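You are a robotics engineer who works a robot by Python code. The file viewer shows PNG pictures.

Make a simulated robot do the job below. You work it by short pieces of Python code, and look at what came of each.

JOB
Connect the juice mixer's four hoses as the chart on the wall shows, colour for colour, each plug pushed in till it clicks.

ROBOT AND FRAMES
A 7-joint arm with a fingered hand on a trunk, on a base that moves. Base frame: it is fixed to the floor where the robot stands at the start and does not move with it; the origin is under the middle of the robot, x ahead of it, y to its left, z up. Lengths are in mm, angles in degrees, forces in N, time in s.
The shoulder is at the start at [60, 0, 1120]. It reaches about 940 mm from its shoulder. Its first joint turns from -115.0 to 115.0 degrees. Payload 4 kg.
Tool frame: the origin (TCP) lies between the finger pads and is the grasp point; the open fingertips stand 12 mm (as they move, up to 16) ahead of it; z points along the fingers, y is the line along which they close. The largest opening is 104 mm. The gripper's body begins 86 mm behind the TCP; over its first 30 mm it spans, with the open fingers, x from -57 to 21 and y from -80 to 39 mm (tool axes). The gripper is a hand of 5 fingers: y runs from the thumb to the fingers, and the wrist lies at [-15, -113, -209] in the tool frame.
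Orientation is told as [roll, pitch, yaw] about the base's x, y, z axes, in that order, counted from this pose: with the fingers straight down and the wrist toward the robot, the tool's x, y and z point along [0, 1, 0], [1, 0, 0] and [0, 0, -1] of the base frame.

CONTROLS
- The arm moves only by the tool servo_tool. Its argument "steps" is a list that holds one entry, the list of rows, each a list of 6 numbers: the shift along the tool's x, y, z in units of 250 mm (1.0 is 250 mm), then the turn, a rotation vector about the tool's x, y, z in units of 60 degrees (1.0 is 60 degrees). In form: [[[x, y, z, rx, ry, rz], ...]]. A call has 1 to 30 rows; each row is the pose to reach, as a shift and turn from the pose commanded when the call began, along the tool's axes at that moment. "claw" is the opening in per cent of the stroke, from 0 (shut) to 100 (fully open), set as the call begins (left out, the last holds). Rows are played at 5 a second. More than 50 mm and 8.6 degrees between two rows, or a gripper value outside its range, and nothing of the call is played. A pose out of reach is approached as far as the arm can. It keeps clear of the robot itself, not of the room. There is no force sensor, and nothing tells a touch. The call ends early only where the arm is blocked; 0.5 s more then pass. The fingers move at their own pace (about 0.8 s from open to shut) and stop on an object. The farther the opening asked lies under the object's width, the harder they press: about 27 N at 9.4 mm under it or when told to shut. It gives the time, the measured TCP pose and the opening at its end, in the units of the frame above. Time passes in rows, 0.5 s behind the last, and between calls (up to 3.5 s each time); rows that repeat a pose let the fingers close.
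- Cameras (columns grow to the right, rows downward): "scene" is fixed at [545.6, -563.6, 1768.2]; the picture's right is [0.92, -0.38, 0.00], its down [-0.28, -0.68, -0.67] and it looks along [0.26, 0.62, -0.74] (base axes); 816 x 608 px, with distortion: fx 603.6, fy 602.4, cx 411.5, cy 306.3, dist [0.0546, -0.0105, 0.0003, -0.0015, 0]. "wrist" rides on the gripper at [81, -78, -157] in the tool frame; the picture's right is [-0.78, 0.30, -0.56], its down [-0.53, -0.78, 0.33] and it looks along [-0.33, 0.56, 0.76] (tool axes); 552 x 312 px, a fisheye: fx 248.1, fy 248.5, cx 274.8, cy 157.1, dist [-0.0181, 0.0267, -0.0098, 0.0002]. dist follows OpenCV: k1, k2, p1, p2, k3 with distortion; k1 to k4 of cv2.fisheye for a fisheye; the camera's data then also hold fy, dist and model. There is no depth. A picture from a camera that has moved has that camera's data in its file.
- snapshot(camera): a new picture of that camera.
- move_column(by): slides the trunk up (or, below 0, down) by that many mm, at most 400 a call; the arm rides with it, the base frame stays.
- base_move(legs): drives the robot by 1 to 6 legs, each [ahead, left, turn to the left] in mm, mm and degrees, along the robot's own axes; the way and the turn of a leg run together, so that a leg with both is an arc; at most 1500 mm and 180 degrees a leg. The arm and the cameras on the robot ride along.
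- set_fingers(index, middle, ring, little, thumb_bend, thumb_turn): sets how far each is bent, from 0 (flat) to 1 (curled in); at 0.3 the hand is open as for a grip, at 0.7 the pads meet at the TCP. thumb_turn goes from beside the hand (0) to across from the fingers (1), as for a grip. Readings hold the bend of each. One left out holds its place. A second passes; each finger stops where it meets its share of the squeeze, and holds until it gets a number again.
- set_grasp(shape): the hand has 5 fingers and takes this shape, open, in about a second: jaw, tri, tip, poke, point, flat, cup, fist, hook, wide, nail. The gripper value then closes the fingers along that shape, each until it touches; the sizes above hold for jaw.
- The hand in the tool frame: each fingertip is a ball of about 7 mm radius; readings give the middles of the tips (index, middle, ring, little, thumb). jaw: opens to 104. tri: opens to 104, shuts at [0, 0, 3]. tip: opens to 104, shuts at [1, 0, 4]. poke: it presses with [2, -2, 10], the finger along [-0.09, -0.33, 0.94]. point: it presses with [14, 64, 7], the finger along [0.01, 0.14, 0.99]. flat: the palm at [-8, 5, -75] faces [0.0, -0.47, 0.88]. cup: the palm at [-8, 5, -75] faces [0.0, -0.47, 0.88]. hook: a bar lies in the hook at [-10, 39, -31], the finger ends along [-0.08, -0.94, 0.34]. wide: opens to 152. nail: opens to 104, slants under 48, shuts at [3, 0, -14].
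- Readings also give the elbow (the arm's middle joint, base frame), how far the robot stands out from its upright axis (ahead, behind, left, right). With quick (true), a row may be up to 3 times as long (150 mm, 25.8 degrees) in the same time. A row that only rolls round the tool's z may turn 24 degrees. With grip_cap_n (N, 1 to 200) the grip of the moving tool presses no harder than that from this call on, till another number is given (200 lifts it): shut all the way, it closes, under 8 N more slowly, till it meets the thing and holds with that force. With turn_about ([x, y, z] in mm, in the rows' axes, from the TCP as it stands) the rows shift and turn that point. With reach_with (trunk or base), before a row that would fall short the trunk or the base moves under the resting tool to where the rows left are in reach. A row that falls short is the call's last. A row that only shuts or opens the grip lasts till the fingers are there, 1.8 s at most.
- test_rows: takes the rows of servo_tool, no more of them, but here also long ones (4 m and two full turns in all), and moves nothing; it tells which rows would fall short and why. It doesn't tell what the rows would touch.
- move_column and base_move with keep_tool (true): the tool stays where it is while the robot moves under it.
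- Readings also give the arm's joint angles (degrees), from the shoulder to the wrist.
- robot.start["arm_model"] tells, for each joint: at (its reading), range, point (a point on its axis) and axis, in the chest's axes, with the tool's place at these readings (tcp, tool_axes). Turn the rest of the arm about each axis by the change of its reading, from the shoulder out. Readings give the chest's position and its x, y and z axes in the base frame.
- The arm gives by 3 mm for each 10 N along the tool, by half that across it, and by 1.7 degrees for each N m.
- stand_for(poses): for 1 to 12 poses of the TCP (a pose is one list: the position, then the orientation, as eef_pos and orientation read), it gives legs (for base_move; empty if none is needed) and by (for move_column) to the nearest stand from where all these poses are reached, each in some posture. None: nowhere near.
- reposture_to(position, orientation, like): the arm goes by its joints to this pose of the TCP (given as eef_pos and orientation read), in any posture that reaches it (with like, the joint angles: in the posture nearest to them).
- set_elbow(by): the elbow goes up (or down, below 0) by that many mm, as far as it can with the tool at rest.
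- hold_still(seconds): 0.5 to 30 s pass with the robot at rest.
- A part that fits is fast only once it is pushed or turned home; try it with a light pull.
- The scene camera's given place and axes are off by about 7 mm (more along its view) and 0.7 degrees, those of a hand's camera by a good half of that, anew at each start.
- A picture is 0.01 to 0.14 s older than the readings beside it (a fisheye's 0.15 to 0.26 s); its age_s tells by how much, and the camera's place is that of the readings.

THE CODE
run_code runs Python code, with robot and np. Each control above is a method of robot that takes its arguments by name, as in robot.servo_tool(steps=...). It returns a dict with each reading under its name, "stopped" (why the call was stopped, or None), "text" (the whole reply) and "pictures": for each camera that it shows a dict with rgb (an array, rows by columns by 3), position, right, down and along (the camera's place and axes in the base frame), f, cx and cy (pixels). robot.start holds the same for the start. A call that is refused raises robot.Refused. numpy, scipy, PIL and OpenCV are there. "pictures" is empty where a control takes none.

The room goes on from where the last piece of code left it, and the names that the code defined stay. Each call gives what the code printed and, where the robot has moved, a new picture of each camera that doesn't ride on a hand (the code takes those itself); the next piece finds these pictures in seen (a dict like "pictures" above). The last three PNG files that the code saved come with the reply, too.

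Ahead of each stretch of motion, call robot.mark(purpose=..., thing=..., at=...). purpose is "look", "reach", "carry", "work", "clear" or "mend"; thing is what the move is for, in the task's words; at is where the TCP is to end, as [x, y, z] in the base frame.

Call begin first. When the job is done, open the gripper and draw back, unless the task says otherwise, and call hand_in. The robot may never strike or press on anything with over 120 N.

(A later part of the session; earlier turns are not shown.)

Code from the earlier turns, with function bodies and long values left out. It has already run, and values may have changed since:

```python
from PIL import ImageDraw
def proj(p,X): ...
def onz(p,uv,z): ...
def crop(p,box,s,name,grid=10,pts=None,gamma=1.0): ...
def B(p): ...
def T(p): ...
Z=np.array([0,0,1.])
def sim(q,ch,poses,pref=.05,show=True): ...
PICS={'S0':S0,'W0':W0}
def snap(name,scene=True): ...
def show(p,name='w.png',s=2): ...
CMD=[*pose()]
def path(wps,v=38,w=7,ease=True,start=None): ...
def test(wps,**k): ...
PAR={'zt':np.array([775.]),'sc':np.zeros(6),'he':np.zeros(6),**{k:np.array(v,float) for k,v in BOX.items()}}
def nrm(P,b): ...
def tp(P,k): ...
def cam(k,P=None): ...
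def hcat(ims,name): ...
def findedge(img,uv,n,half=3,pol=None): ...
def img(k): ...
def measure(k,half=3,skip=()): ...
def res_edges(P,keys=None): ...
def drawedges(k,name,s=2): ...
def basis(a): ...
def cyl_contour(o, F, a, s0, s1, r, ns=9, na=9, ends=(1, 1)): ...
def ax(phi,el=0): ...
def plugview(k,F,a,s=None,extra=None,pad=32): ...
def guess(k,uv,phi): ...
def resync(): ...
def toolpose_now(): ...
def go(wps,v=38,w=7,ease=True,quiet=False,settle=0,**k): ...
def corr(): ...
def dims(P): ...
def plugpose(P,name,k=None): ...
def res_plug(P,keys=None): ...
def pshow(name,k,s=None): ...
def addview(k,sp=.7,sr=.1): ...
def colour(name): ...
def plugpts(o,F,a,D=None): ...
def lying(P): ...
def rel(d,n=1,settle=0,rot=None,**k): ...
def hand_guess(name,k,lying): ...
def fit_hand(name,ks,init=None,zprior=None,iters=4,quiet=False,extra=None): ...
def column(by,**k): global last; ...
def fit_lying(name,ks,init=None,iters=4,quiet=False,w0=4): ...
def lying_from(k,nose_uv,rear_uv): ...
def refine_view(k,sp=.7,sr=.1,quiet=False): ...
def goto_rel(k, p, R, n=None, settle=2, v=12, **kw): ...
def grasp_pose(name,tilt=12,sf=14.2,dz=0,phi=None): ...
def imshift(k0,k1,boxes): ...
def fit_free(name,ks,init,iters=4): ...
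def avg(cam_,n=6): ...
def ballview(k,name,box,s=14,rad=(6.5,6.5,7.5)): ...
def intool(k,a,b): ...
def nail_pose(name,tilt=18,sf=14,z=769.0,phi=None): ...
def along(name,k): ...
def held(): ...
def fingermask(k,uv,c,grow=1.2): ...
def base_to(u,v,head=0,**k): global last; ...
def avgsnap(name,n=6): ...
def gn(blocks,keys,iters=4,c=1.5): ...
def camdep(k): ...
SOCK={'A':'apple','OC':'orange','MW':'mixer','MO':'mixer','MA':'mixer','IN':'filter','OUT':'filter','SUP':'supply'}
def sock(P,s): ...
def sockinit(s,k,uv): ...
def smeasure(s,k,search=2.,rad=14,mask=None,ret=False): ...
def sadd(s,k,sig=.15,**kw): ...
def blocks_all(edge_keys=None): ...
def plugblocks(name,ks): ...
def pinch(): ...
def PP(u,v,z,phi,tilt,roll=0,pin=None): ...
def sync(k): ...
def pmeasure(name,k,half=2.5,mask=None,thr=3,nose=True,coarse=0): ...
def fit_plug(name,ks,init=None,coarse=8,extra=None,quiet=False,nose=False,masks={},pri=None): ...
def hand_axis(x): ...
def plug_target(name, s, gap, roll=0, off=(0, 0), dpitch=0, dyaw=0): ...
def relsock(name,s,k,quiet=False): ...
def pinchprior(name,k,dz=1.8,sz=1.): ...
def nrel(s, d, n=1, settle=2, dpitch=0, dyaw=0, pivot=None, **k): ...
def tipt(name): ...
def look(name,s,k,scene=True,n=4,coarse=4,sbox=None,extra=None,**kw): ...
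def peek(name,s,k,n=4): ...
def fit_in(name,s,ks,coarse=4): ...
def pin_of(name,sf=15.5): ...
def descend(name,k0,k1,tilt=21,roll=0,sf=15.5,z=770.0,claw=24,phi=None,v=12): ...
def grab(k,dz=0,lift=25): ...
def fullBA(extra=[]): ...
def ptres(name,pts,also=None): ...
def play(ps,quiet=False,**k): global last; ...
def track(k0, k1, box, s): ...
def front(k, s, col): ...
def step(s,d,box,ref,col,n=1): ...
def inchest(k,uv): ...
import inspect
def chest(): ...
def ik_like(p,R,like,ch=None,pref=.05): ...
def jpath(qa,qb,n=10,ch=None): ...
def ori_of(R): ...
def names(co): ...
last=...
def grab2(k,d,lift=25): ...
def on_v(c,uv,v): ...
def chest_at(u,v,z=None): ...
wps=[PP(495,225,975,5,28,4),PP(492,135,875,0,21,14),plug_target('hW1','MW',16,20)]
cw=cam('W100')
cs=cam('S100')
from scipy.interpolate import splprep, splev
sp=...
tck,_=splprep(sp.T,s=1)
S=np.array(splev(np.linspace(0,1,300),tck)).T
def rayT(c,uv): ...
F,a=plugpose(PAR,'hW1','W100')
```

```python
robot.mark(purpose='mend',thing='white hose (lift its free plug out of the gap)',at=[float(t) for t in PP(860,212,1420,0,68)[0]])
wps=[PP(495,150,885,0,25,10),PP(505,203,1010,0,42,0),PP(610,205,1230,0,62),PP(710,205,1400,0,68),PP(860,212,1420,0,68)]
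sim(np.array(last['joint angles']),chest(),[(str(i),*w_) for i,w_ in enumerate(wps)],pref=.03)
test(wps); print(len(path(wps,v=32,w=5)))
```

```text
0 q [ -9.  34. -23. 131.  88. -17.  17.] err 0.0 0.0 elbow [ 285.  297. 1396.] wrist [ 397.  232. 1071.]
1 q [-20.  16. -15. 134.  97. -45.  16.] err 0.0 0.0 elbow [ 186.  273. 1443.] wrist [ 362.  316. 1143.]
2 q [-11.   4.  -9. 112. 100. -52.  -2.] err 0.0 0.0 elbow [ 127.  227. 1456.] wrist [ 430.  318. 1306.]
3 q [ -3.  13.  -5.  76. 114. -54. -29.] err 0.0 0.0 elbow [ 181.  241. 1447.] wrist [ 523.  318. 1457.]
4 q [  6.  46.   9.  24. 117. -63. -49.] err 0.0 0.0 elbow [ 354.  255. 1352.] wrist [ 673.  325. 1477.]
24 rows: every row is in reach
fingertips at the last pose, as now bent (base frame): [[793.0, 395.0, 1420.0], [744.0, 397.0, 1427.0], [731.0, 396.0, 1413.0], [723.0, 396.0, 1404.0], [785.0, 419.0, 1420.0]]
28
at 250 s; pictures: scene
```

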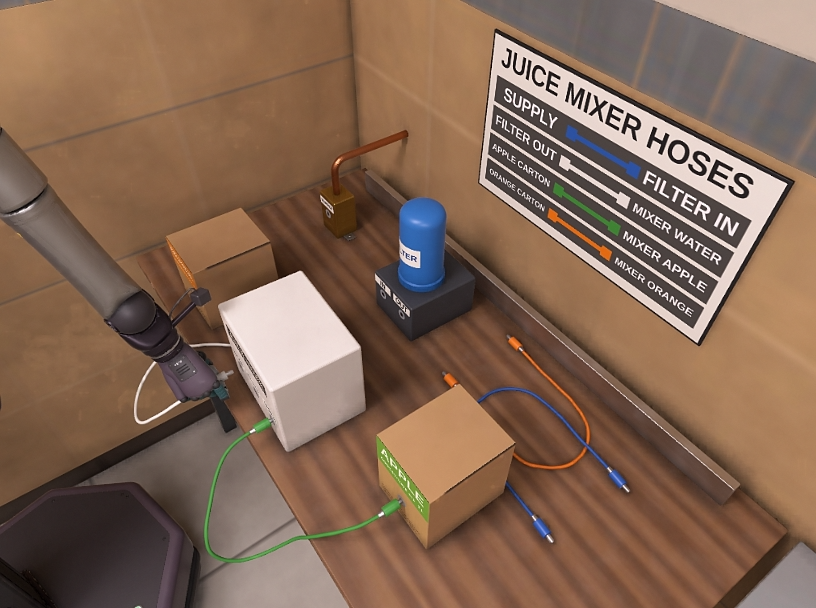

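```python
try: sadd('MW','W100',sig=.3)
except Exception as e: print(repr(e))
wps[-1]=PP(820,210,1420,0,68)
go(wps,v=31,w=5)
snap('101')
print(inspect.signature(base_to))
base_to(215,170,0,keep_tool=True); resync()
snap('102')
hcat([crop(PICS['S101'],(200,100,400,340),4,None,20),crop(PICS['S102'],(200,100,400,340),4,None,20)],'a.png')
hcat([crop(PICS[k],(225,150,315,225),6,None,10,gamma=.7) for k in ('W100','W102')],'b.png')
```

```text
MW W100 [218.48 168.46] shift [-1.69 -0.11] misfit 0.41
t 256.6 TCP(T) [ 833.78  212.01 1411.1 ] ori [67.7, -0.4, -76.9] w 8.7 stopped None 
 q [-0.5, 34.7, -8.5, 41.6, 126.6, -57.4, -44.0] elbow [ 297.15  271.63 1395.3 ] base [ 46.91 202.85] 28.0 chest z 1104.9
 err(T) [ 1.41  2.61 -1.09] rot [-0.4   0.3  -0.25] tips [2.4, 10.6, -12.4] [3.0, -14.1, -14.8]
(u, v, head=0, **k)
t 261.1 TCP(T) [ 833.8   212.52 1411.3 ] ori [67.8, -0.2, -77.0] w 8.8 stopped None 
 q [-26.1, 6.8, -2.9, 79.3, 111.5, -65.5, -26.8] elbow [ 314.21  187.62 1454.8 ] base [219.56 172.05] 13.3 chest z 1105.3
at 262 s; pictures: scene, a.png, b.png
```

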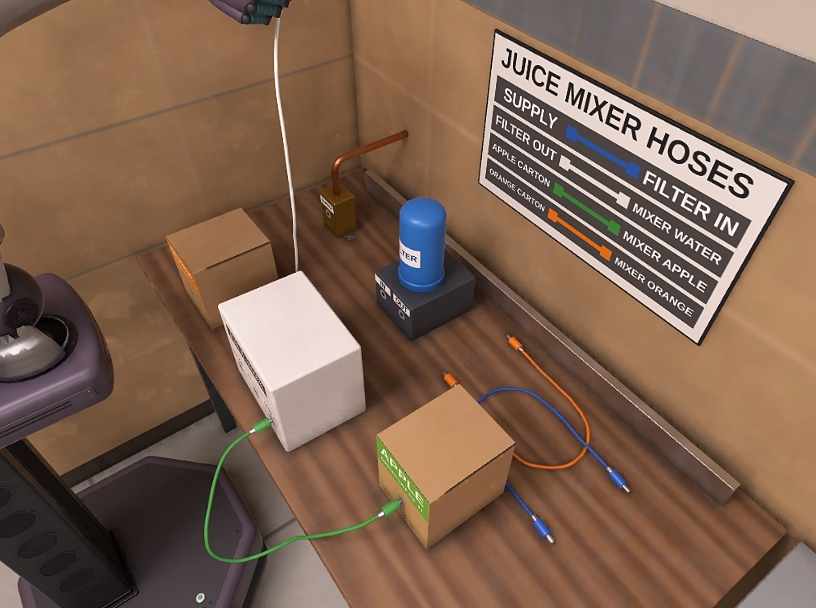

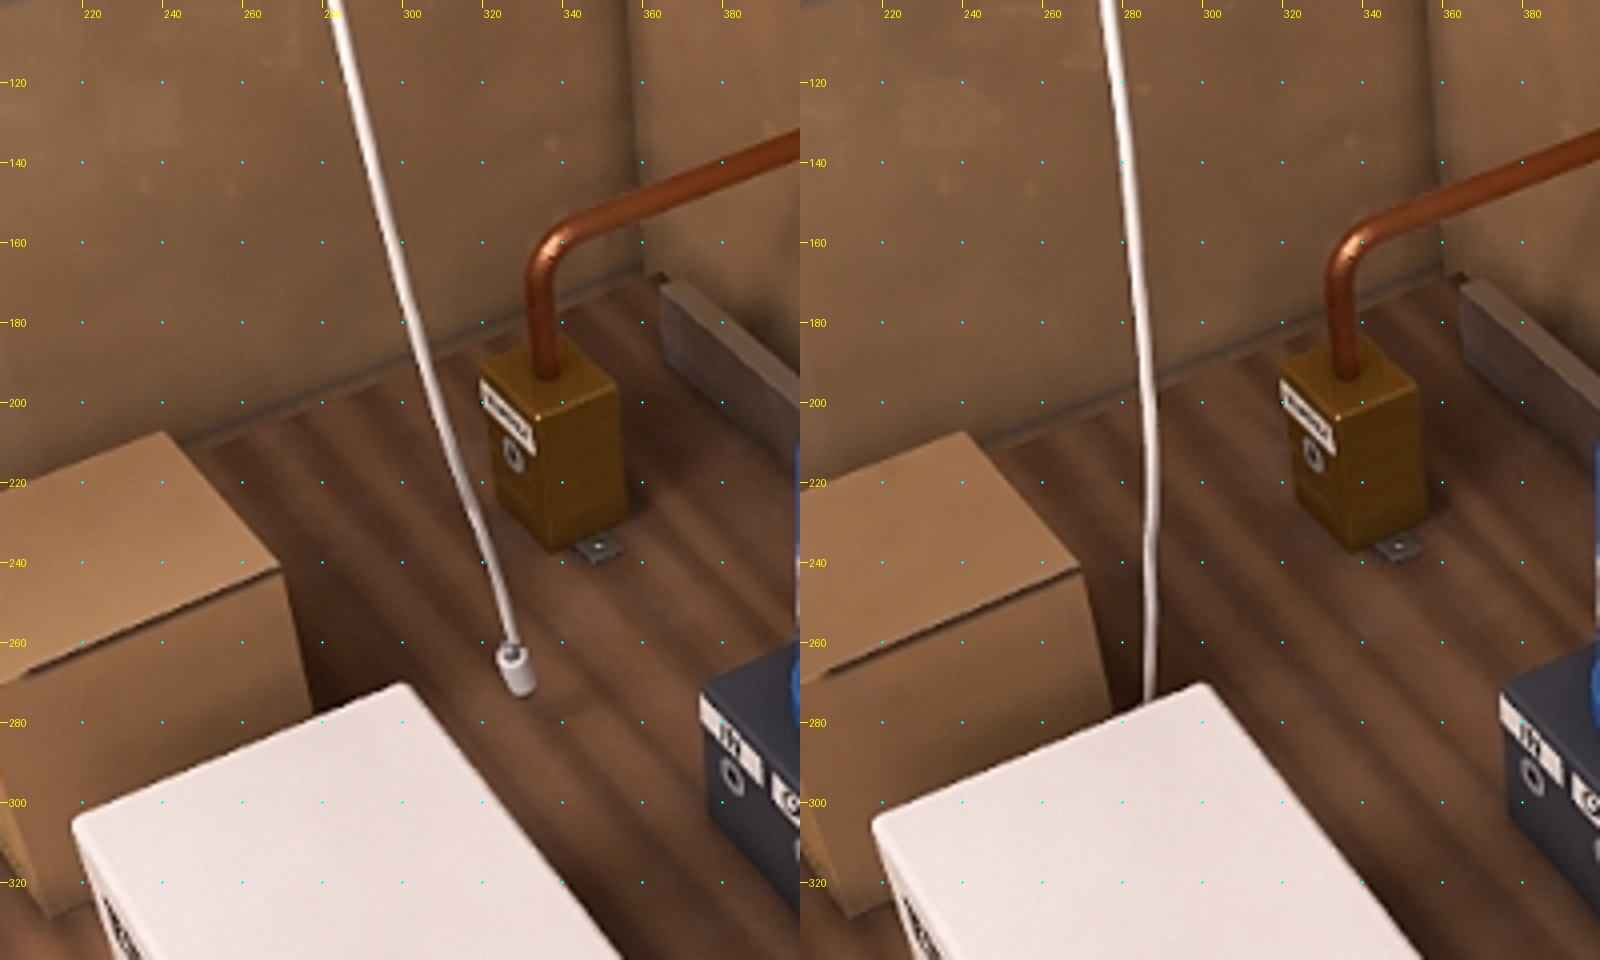

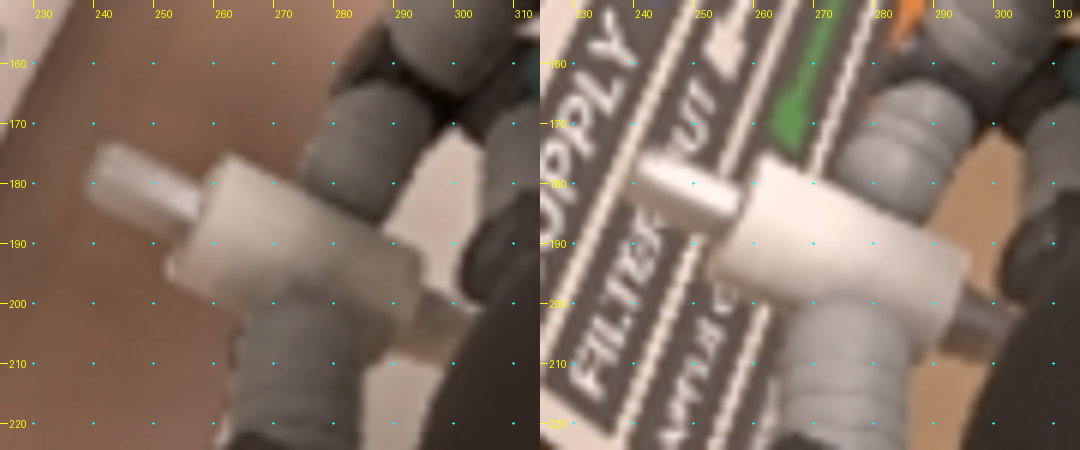

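```python
robot.mark(purpose='carry',thing='white hose (lay its free plug left of the filter)',at=[float(t) for t in PP(800,205,1150,0,50)[0]])
w1=[PP(1010,215,1392,0,68)]
test(w1)
p0_,R0_=CMD; p1_,R1_=w1[0]
# smooth ramp that does not excite the hose's sway (period about 1.45 s)
prof=np.convolve(np.ones(7),np.ones(7)); prof=np.cumsum(prof)/prof.sum()
play([(p0_+(p1_-p0_)*t,R1_) for t in prof])
ims=[]
for i in range(6):
    r=robot.snapshot(camera='scene'); pic=r['pictures']['scene']; ims.append(crop(pic,(310,200,400,300),3,None,20)); print(r['time'],end=' ')
hcat(ims,'a.png')
print(proj(cam('S102'),B([960,215,815])))
```

```text
7 rows: every row is in reach
fingertips at the last pose, as now bent (base frame): [[938.0, 429.0, 1392.0], [889.0, 431.0, 1399.0], [876.0, 430.0, 1385.0], [868.0, 430.0, 1376.0], [930.0, 453.0, 1391.0]]
t 265.7 TCP(T) [1022.12  214.39 1385.5 ] ori [67.9, 0.0, -76.5] w 8.7 stopped None 
 q [-16.3, 39.7, -0.7, 37.9, 118.3, -61.8, -38.7] elbow [ 491.13  232.38 1376.2 ] base [219.44 171.98] 13.3 chest z 1105.7
 err(T) [-0.26 -0.01  1.31] rot [-0.    0.1   0.15] tips [2.4, 10.6, -12.4] [3.3, -14.0, -14.8]
Traceback (most recent call last):
  File "code120", line 10, in <module>
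    r=robot.snapshot(camera='scene'); pic=r['pictures']['scene']; ims.append(crop(pic,(310,200,400,300),3,None,20)); print(r['time'],end=' ')
                                                                                                                           ~^^^^^^^^
KeyError: 'time'
at 266 s; pictures: scene
```

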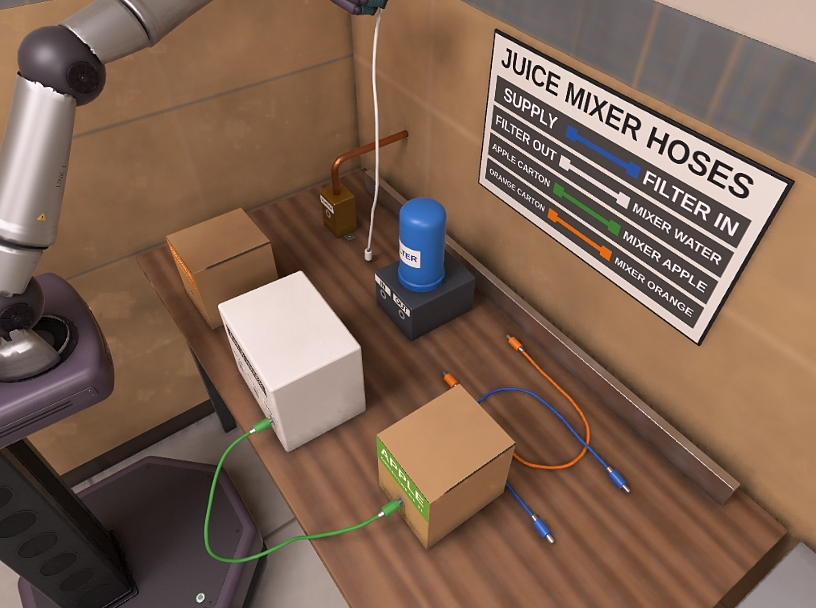

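```python
ims=[]
for i in range(6):
    r=robot.snapshot(camera='scene'); pic=r['pictures']['scene']; ims.append(crop(pic,(335,210,415,290),3,None,20))
hcat(ims,'a.png')
cs=cam('S102'); print(proj(cs,B([960,215,830])),proj(cs,B([990,215,830])),proj(cs,B([960,245,830])))
```

```text
[377.43 247.92] [388.13 243.01] [370.34 240.95]
at 268 s; pictures: a.png
```

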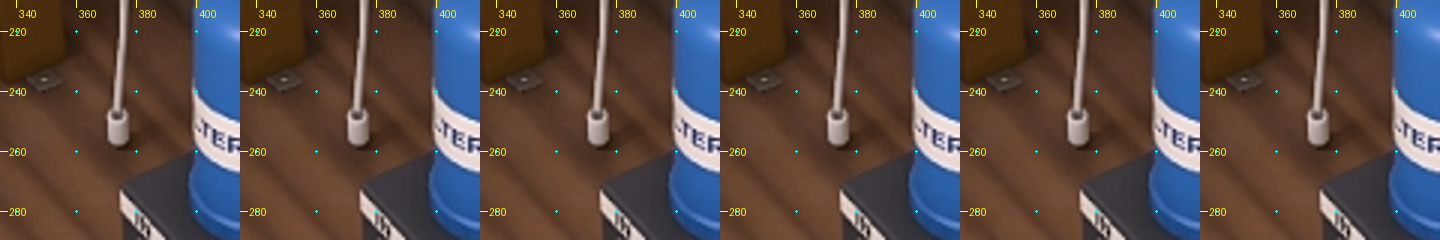

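```python
print([np.round(T(onz(cs,(374,253),z))) for z in (790,800,815,830)])
crop(pic,(355,235,395,270),20,'a.png',10,gamma=.7)
```

```text
[array([967., 243., 790.]), array([961., 233., 800.]), array([953., 219., 815.]), array([944., 205., 830.])]
at 268 s; pictures: a.png
```

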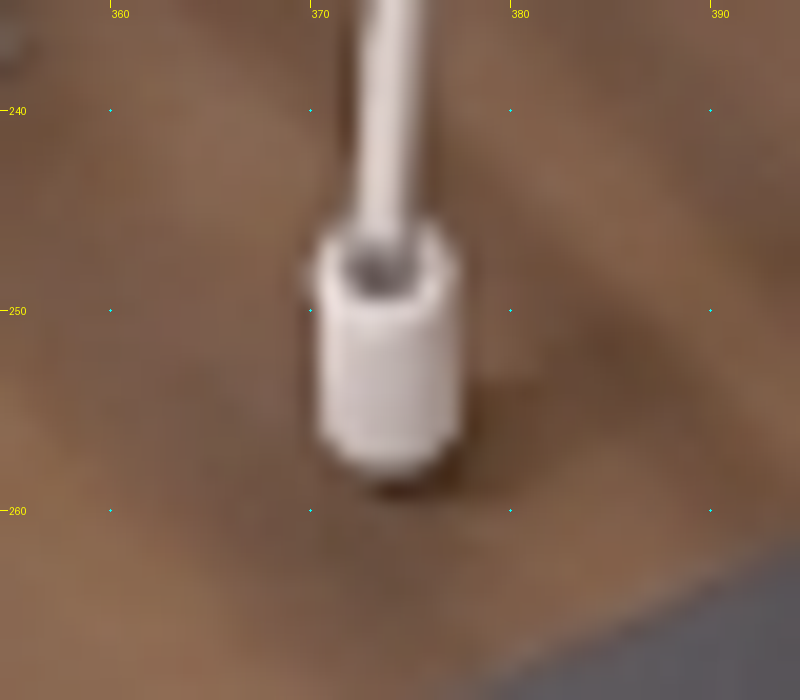

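```python
w2=[PP(975,213,1355,0,66),PP(890,208,1270,0,60),PP(800,205,1160,0,50),PP(785,200,1050,0,38)]
test(w2); go(w2,v=24,w=4)
snap('103'); crop(PICS['S103'],(240,180,440,340),5,'a.png',20)
fullBA() if False else None
print(T(sock(PAR,'OUT')),T(sock(PAR,'IN')))
```

```text
13 rows: every row is in reach
fingertips at the last pose, as now bent (base frame): [[722.0, 363.0, 1049.0], [683.0, 367.0, 1078.0], [665.0, 365.0, 1073.0], [653.0, 364.0, 1069.0], [715.0, 387.0, 1050.0]]
t 272.1 TCP(T) [ 792.8   197.38 1037.7 ] ori [38.0, -0.1, -76.6] w 8.7 stopped None 
 q [-23.9, 23.3, -4.0, 108.6, 113.4, -51.5, -10.5] elbow [ 405.82  224.15 1428.3 ] base [219.44 171.98] 13.3 chest z 1104.5
 err(T) [ 0.98 -2.02  0.65] rot [-0.1  -0.    0.05] tips [2.4, 10.6, -12.4] [3.3, -14.0, -14.8]
[892.06  21.84 818.59] [893.6   94.07 818.71]
at 272 s; pictures: scene, a.png
```

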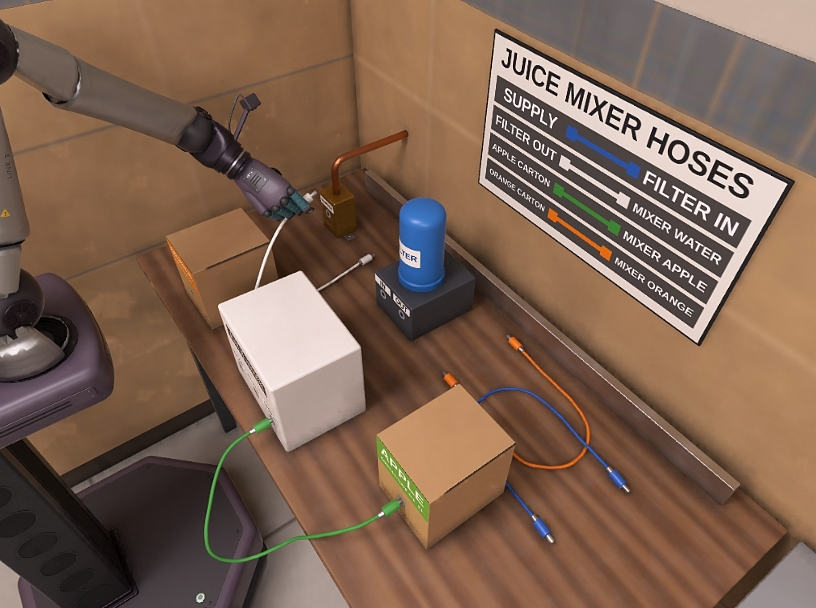

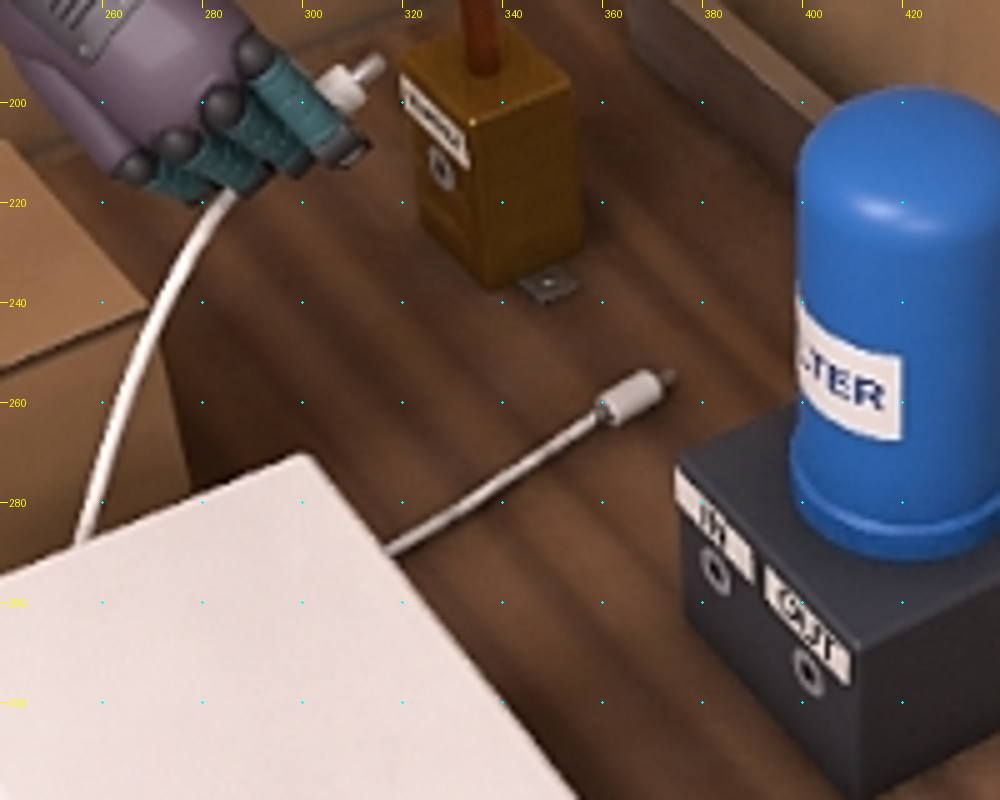

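```python
refine_view('W103')
ini=lying_from('S103',(374.5,254.3),(360,261.5)); fit_plug('W2',['S103'],init=ini,coarse=3)
fit_plug('hW1',['W103','S103','W100','S100'],extra=pinchprior('hW1','W103'),coarse=2)
pt,Rt=plug_target('hW1','OUT',16,0)
robot.mark(purpose='carry',thing='white hose plug to FILTER OUT',at=[float(t) for t in pt])
sync('W103')
wps=[PP(825,180,940,0,28,0),PP(838,110,865,-1,21,0),PP(838,45,825,-1,19,0),(pt,Rt)]
sim(np.array(last['joint angles']),chest(),[(str(i),*w_) for i,w_ in enumerate(wps)],pref=.03)
test(wps); go(wps,v=24,w=4,settle=2)
o=peek('hW1','OUT','104'); show(PICS['W104'],'w.png',2)
```

```text
W103 d [-0.34  0.94  1.89 -0.14 -0.4  -0.05] 87 0.13
W2 [963.94 256.74 771.42   8.24  -0.21] sd [0.75 0.81 0.4  2.78 0.99] rms [0.48] n [30]
hW1 [17.82 -0.18 -6.44  0.17 12.44] sd [0.16 0.19 0.34 1.02 1.79] rms [0.59, 0.69, 0.36, 0.43] n [17, 16, 16, 18]
0 q [-12.  41.   5.  98. 112. -50. -14.] err 0.0 0.0 elbow [ 501.  218. 1368.] wrist [ 718.  293. 1104.]
1 q [ -1.  52.   8.  92. 108. -48. -20.] err 0.0 0.0 elbow [ 551.  174. 1322.] wrist [ 754.  224. 1041.]
2 q [  7.  57.   7.  90. 102. -43. -21.] err 0.0 0.0 elbow [ 568.  137. 1295.] wrist [ 760.  159. 1003.]
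3 q [ 12.  59.  12.  84. 108. -49. -35.] err 0.0 0.0 elbow [ 571.  108. 1283.] wrist [ 788.  137. 1010.]
11 rows: every row is in reach
fingertips at the last pose, as now bent (base frame): [[819.0, 207.0, 817.0], [796.0, 215.0, 860.0], [778.0, 213.0, 863.0], [765.0, 212.0, 865.0], [813.0, 231.0, 819.0]]
t 276.7 TCP(T) [846.01  23.18 805.2 ] ori [11.8, 0.3, -77.9] w 8.8 stopped None 
 q [3.3, 59.1, -0.6, 83.4, 119.4, -42.0, -40.0] elbow [ 574.58  150.5  1284.7 ] base [219.44 171.98] 13.3 chest z 1105.1
 err(T) [-0.04  0.63 -3.26] rot [ 0.31  0.63 -0.25] tips [3.5, 10.8, -14.5] [3.3, -14.0, -14.8]
nose tip rel. socket: depth -15.9 left -0.5 up -5.5 | yaw -0.5 pitch -0.6
at 277 s; pictures: scene, a.png, w.png
```

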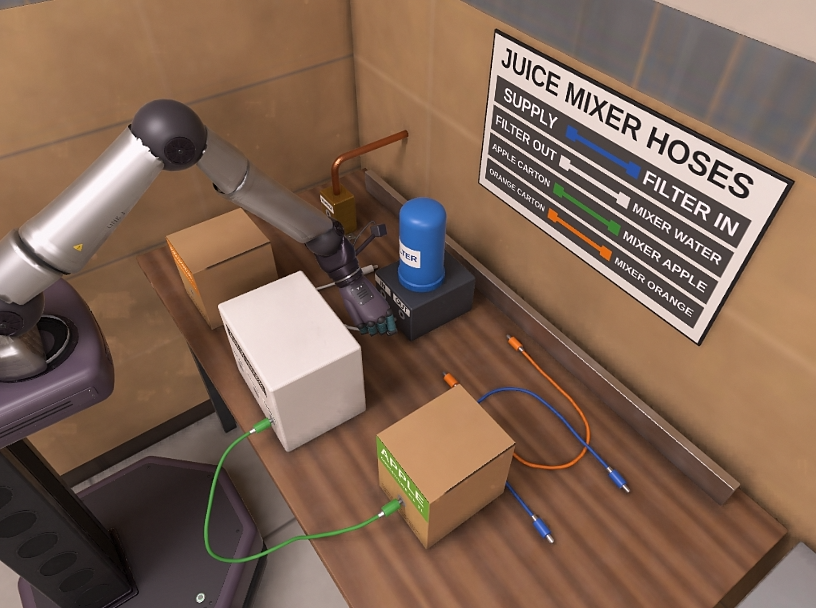

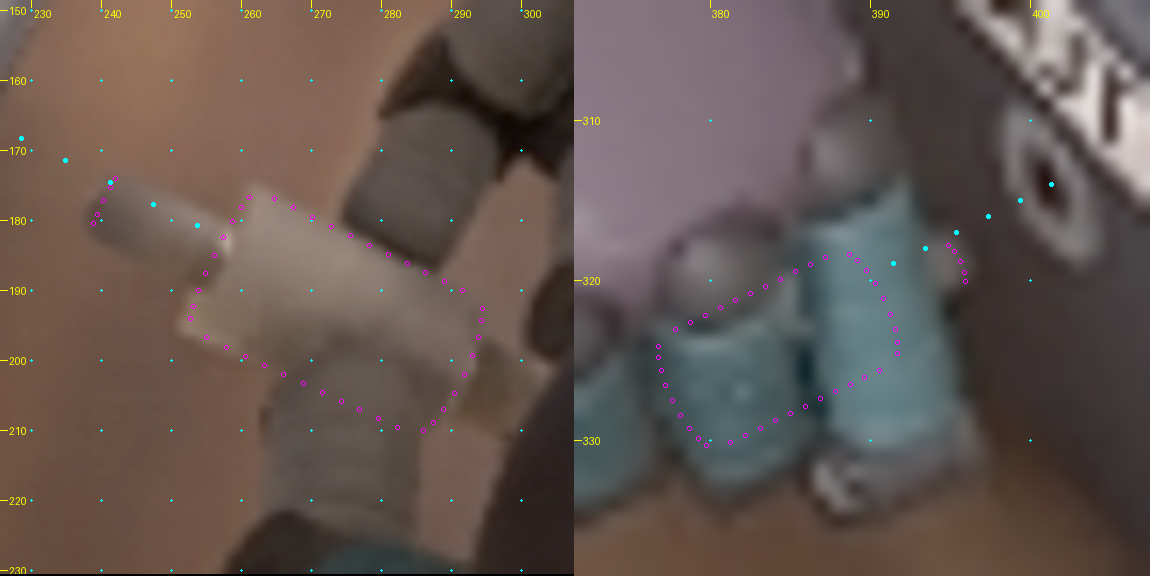

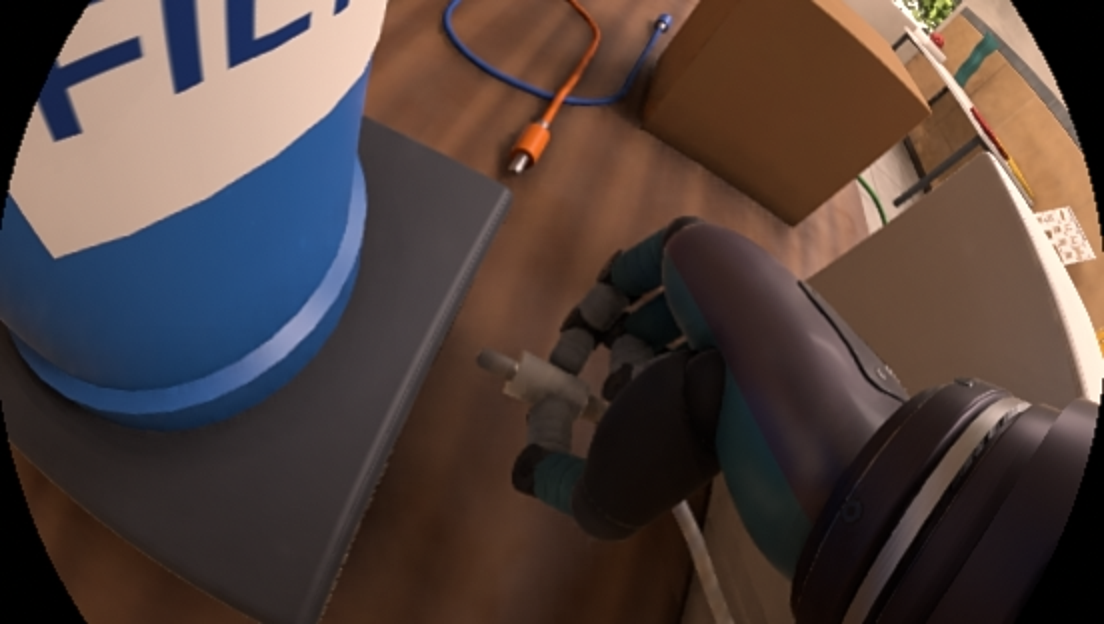

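```python
hA=np.array([18.58,-1.5,-9.39,3.11,18.49]); hB=PAR['hW1'].copy()
F,a=plugpose(PAR,'W1','W94'); pt_,Rt_=tp('W94',PAR) if True else None
print('lying plug in hand frame',np.round(Rt_.T@(F-pt_),1),np.round(Rt_.T@a,3),'hA axis',np.round(hand_axis(hA),3),'hB',np.round(hand_axis(hB),3))
def ov(k,bx,s,hs,gamma=.8):
    c=cam(k); im=crop(c,bx,s,None,10,gamma=gamma); d=ImageDraw.Draw(im)
    for h,col in hs:
        P=dict(PAR); P['hX']=h; F,a=plugpose(P,'hX',k); uv=proj(c,plugpts(c['position'],F,a,dims(PAR))[0])
        for x_,y_ in (uv-[bx[0],bx[1]]+.5)*s: d.ellipse([x_-1.5,y_-1.5,x_+1.5,y_+1.5],fill=col)
    return im
hs=[(hA,(255,0,255)),(hB,(0,255,0))]
hcat([ov('S98',(280,130,308,158),19,hs),ov('S103',(294,184,322,212),19,hs),ov('S100',(210,361,238,389),19,hs)],'a.png')
hcat([ov(k,(232,165,302,220),8,hs,.6) for k in ('W95a','W98','W104')],'b.png')
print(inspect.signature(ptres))
```

```text
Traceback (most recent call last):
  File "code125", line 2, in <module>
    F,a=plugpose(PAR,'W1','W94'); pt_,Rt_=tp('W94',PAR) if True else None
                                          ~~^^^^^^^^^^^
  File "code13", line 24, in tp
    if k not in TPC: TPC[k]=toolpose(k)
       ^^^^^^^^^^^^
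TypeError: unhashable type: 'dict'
at 277 s; pictures: none, as the robot has not moved
```

```python
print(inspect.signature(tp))
F,a=plugpose(PAR,'W1','W94'); pt_,Rt_=tp(PAR,'W94')
print('lying plug in hand frame',np.round(Rt_.T@(F-pt_),1),np.round(Rt_.T@a,3),'hA axis',np.round(hand_axis(hA),3),'hB',np.round(hand_axis(hB),3))
def ov(k,bx,s,hs,gamma=.8):
    c=cam(k); im=crop(c,bx,s,None,10,gamma=gamma); d=ImageDraw.Draw(im)
    for h,col in hs:
        P=dict(PAR); P['hX']=h; F,a=plugpose(P,'hX',k); uv=proj(c,plugpts(c['position'],F,a,dims(PAR))[0])
        for x_,y_ in (uv-[bx[0],bx[1]]+.5)*s: d.ellipse([x_-1.5,y_-1.5,x_+1.5,y_+1.5],fill=col)
    return im
hs=[(hA,(255,0,255)),(hB,(0,255,0))]
hcat([ov('S98',(280,130,308,158),19,hs),ov('S103',(294,184,322,212),19,hs),ov('S100',(210,361,238,389),19,hs)],'a.png')
hcat([ov(k,(232,165,302,220),8,hs,.6) for k in ('W95a','W98','W104')],'b.png')
```

```text
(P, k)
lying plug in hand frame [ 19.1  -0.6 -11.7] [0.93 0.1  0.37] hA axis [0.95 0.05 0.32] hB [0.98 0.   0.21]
at 277 s; pictures: a.png, b.png
```

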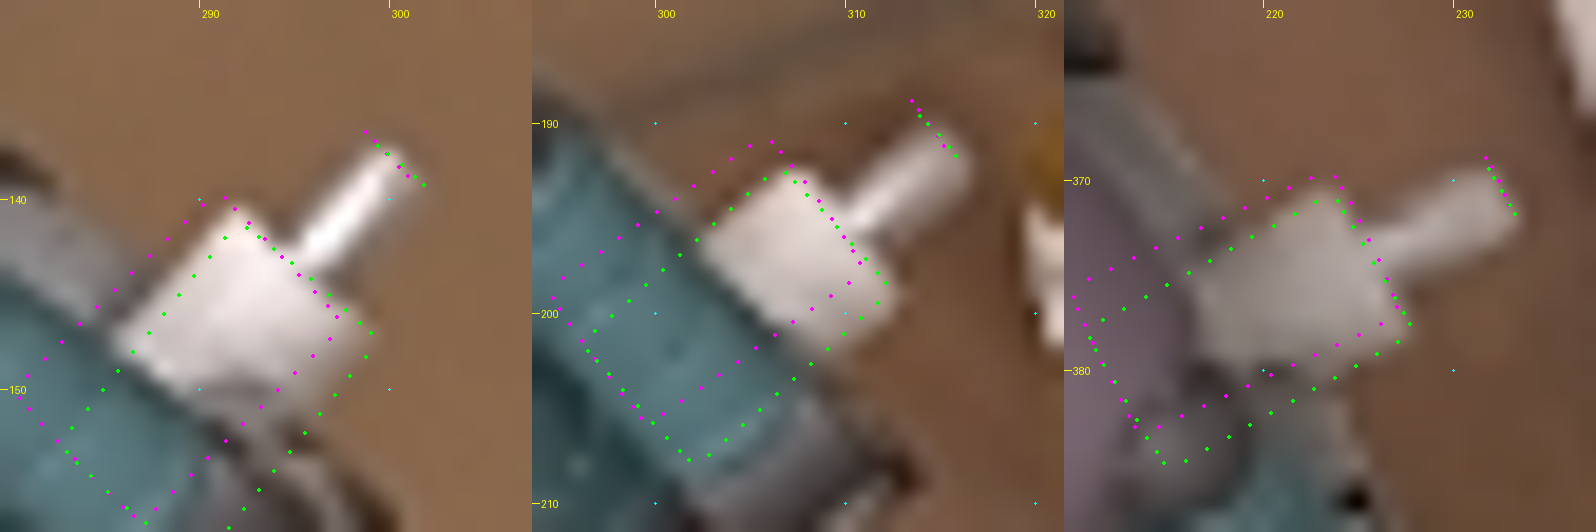

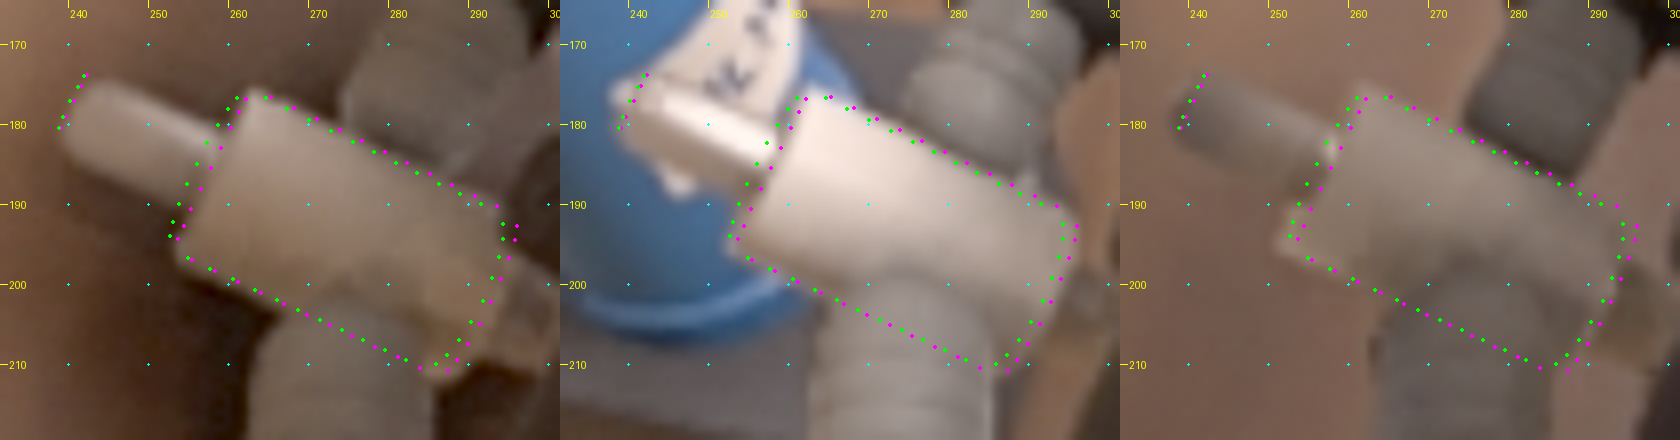

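```python
L=PAR['pl'][2]; tipB=hB[:3]+hand_axis(hB)*L
hC=np.array([0,0,0,2.5,18.0]); hC[:3]=tipB-hand_axis(hC)*L; PAR['hW1']=hC; print(hC)
sync('W104')
pt,Rt=plug_target('hW1','OUT',7,0)
go([(pt,Rt)],v=5,w=2.5,settle=2)
o=peek('hW1','OUT','105'); show(PICS['W105'],'w.png',2)
```

```text
[18.18 -0.75 -7.74  2.5  18.  ]
t 278.2 TCP(T) [855.28  22.83 806.  ] ori [18.1, 0.1, -75.0] w 8.8 stopped None 
 q [-0.5, 58.3, -6.7, 87.4, 113.0, -33.0, -30.1] elbow [ 573.63  172.92 1289.7 ] base [219.44 171.98] 13.3 chest z 1104.7
 err(T) [-0.9   1.66  0.4 ] rot [ 0.1  -0.1   0.32] tips [3.5, 10.8, -14.5] [3.3, -14.0, -14.8]
nose tip rel. socket: depth -8.6 left 0.7 up 0.0 | yaw 0.2 pitch 0.0
at 278 s; pictures: scene, a.png, w.png
```

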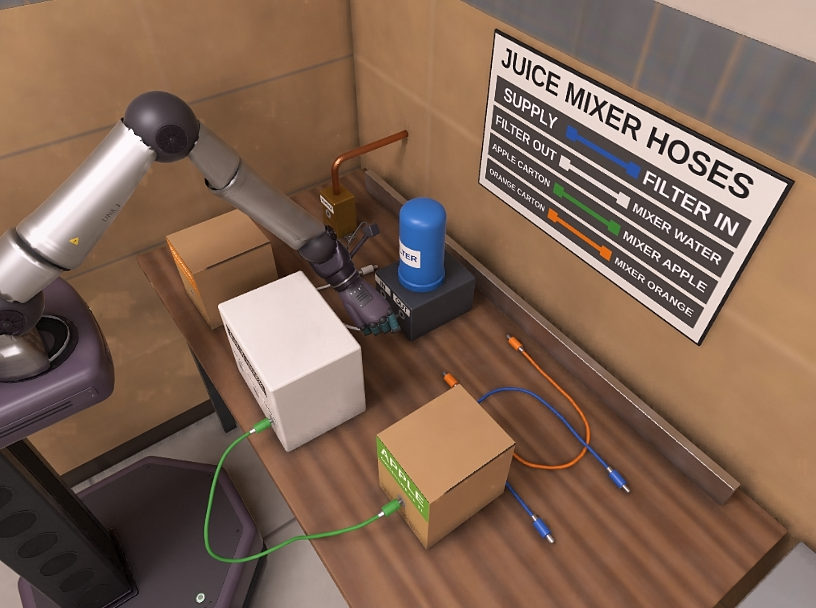

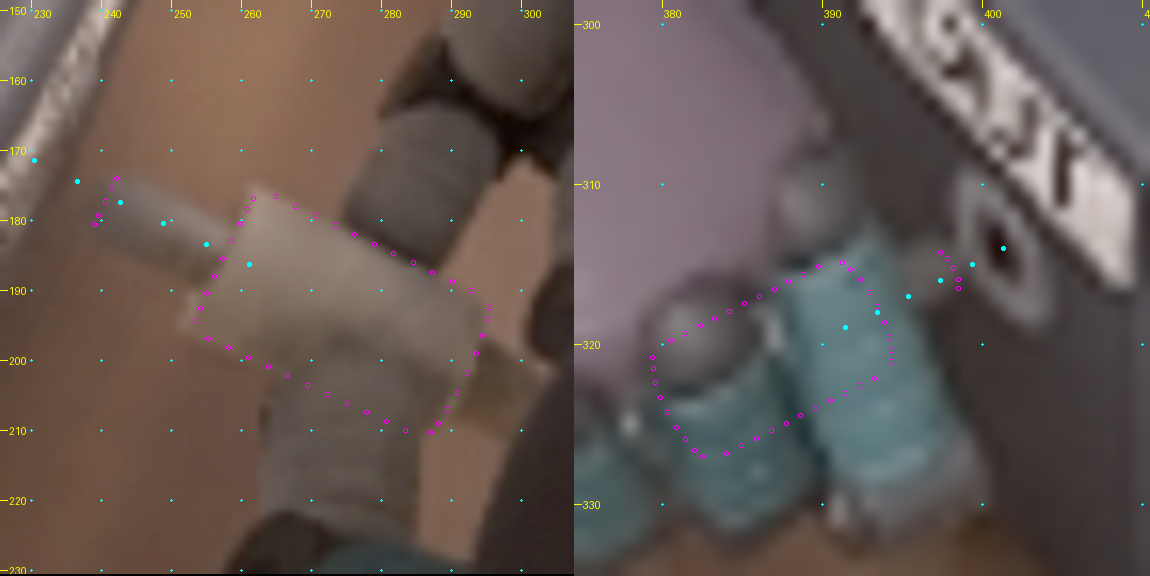

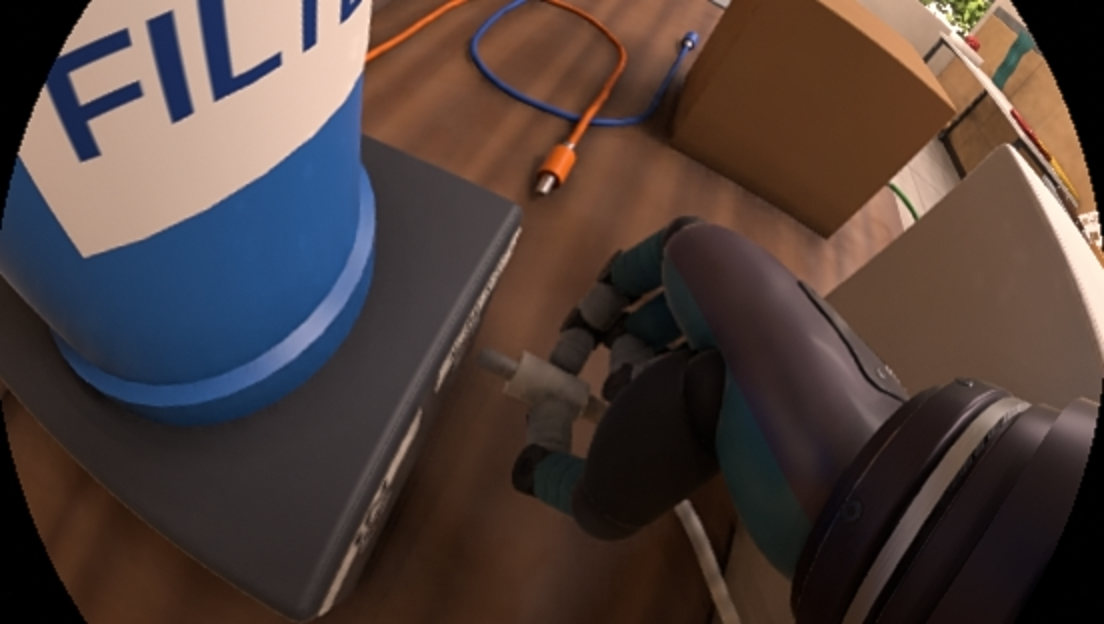

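```python
avgsnap('106',8); refine_view('W106')
cw=cam('W106'); n_=nrm(PAR,SOCK['OUT']); l_=np.cross(Z,n_); X=sock(PAR,'OUT')
ring=np.array([X+9*(np.cos(t)*l_+np.sin(t)*Z) for t in np.linspace(0,2*np.pi,12,endpoint=False)])
hcat([crop(cw,(210,145,270,205),10,None,10,gamma=.45),crop(cw,(210,145,270,205),10,None,10,proj(cw,ring),gamma=.45)],'a.png')
cs=cam('S106'); hcat([crop(cs,(388,303,410,325),28,None,10,gamma=.55),crop(cs,(388,303,410,325),28,None,10,proj(cs,ring),gamma=.55)],'b.png')
relsock('hW1','OUT','W106')
for nm,c in (('W',cw),('S',cs)): print(nm,'px per mm: depth',np.round(proj(c,X+n_)-proj(c,X),2),'left',np.round(proj(c,X+l_)-proj(c,X),2),'up',np.round(proj(c,X+Z)-proj(c,X),2))
```

```text
W106 d [-0.29 -0.28 -0.49 -0.06  0.1  -0.21] 63 0.21
nose tip rel. socket: depth -8.7 left 0.7 up 0.0 | yaw 0.2 pitch 0.0
W px per mm: depth [-1.22 -0.6 ] left [-0.58  1.08] up [ 0.19 -0.59]
S px per mm: depth [ 0.39 -0.2 ] left [-0.26 -0.29] up [-0.   -0.32]
at 278 s; pictures: a.png, b.png
```

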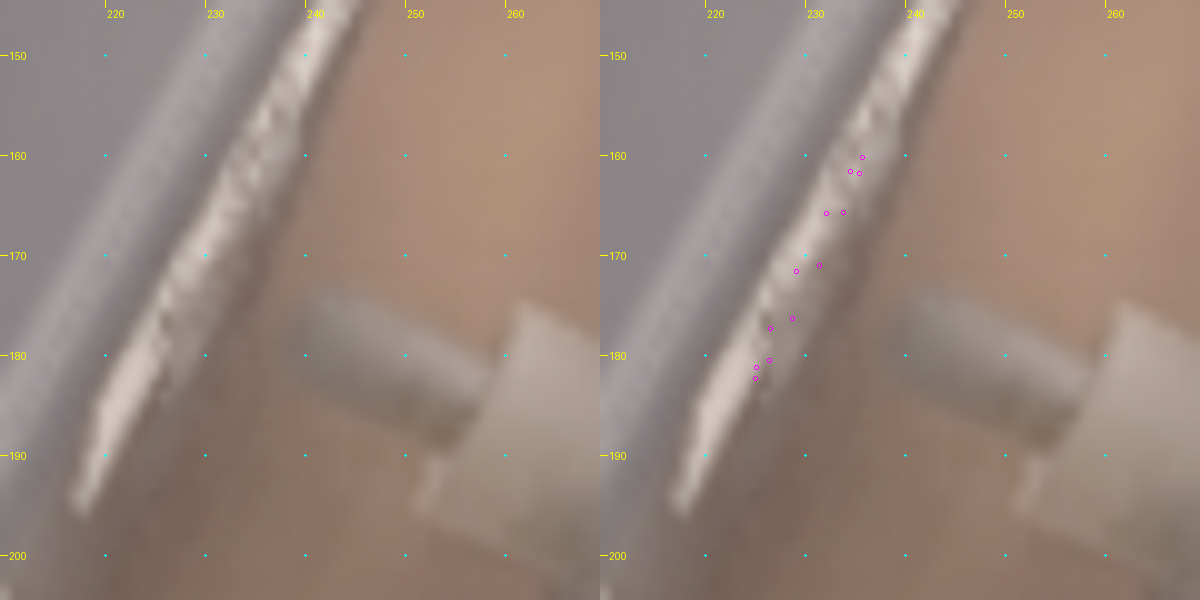

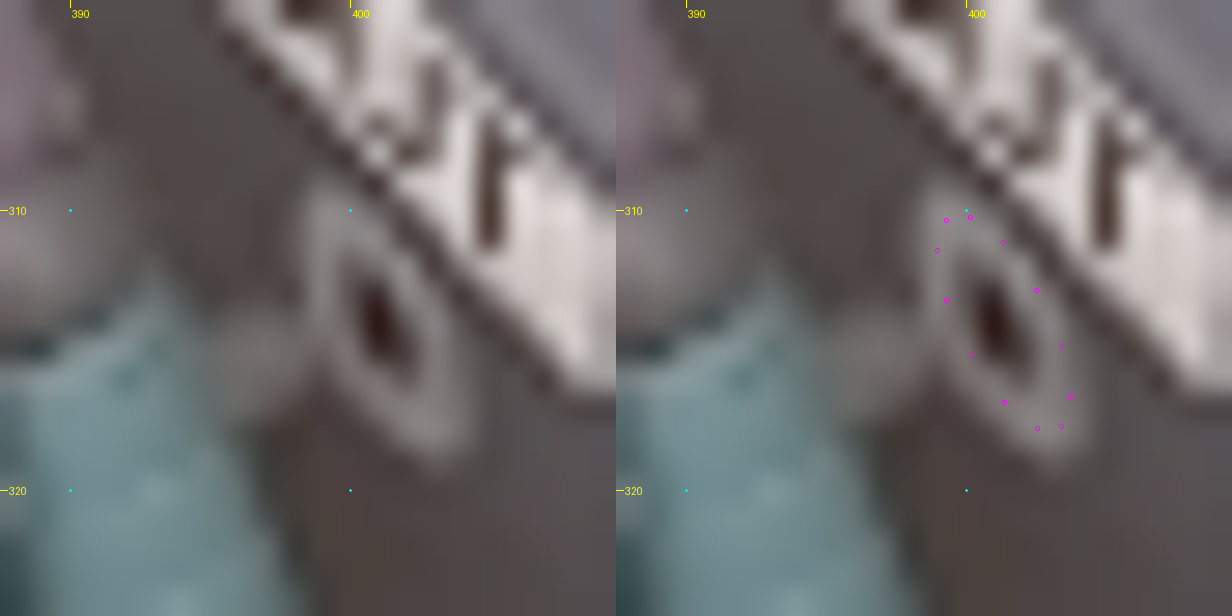

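```python
robot.mark(purpose='work',thing='white hose plug into FILTER OUT',at=[float(t) for t in plug_target('hW1','OUT',-8,0)[0]])
nrel('OUT',[5.5,-1.9,0.1],2,settle=2)
o=peek('hW1','OUT','107',6)
cw=cam('W107'); cs=cam('S107')
hcat([crop(cw,(210,145,270,205),10,None,10,gamma=.45),crop(cs,(388,303,410,325),28,None,10,gamma=.55)],'b.png')
```

```text
t 279.1 TCP(T) [859.57  19.25 806.2 ] ori [18.1, 0.1, -75.0] w 8.8 stopped None 
 q [0.0, 58.7, -6.2, 86.3, 113.4, -33.3, -31.1] elbow [ 578.56  168.15 1286.7 ] base [219.44 171.98] 13.3 chest z 1104.7
 err(T) [-2.07  0.08  0.5 ] rot [ 0.1  -0.1   0.32] tips [3.5, 10.8, -14.5] [3.3, -14.0, -14.8]
nose tip rel. socket: depth -3.9 left -0.7 up 0.3 | yaw 0.4 pitch 0.1
at 279 s; pictures: scene, a.png, b.png
```

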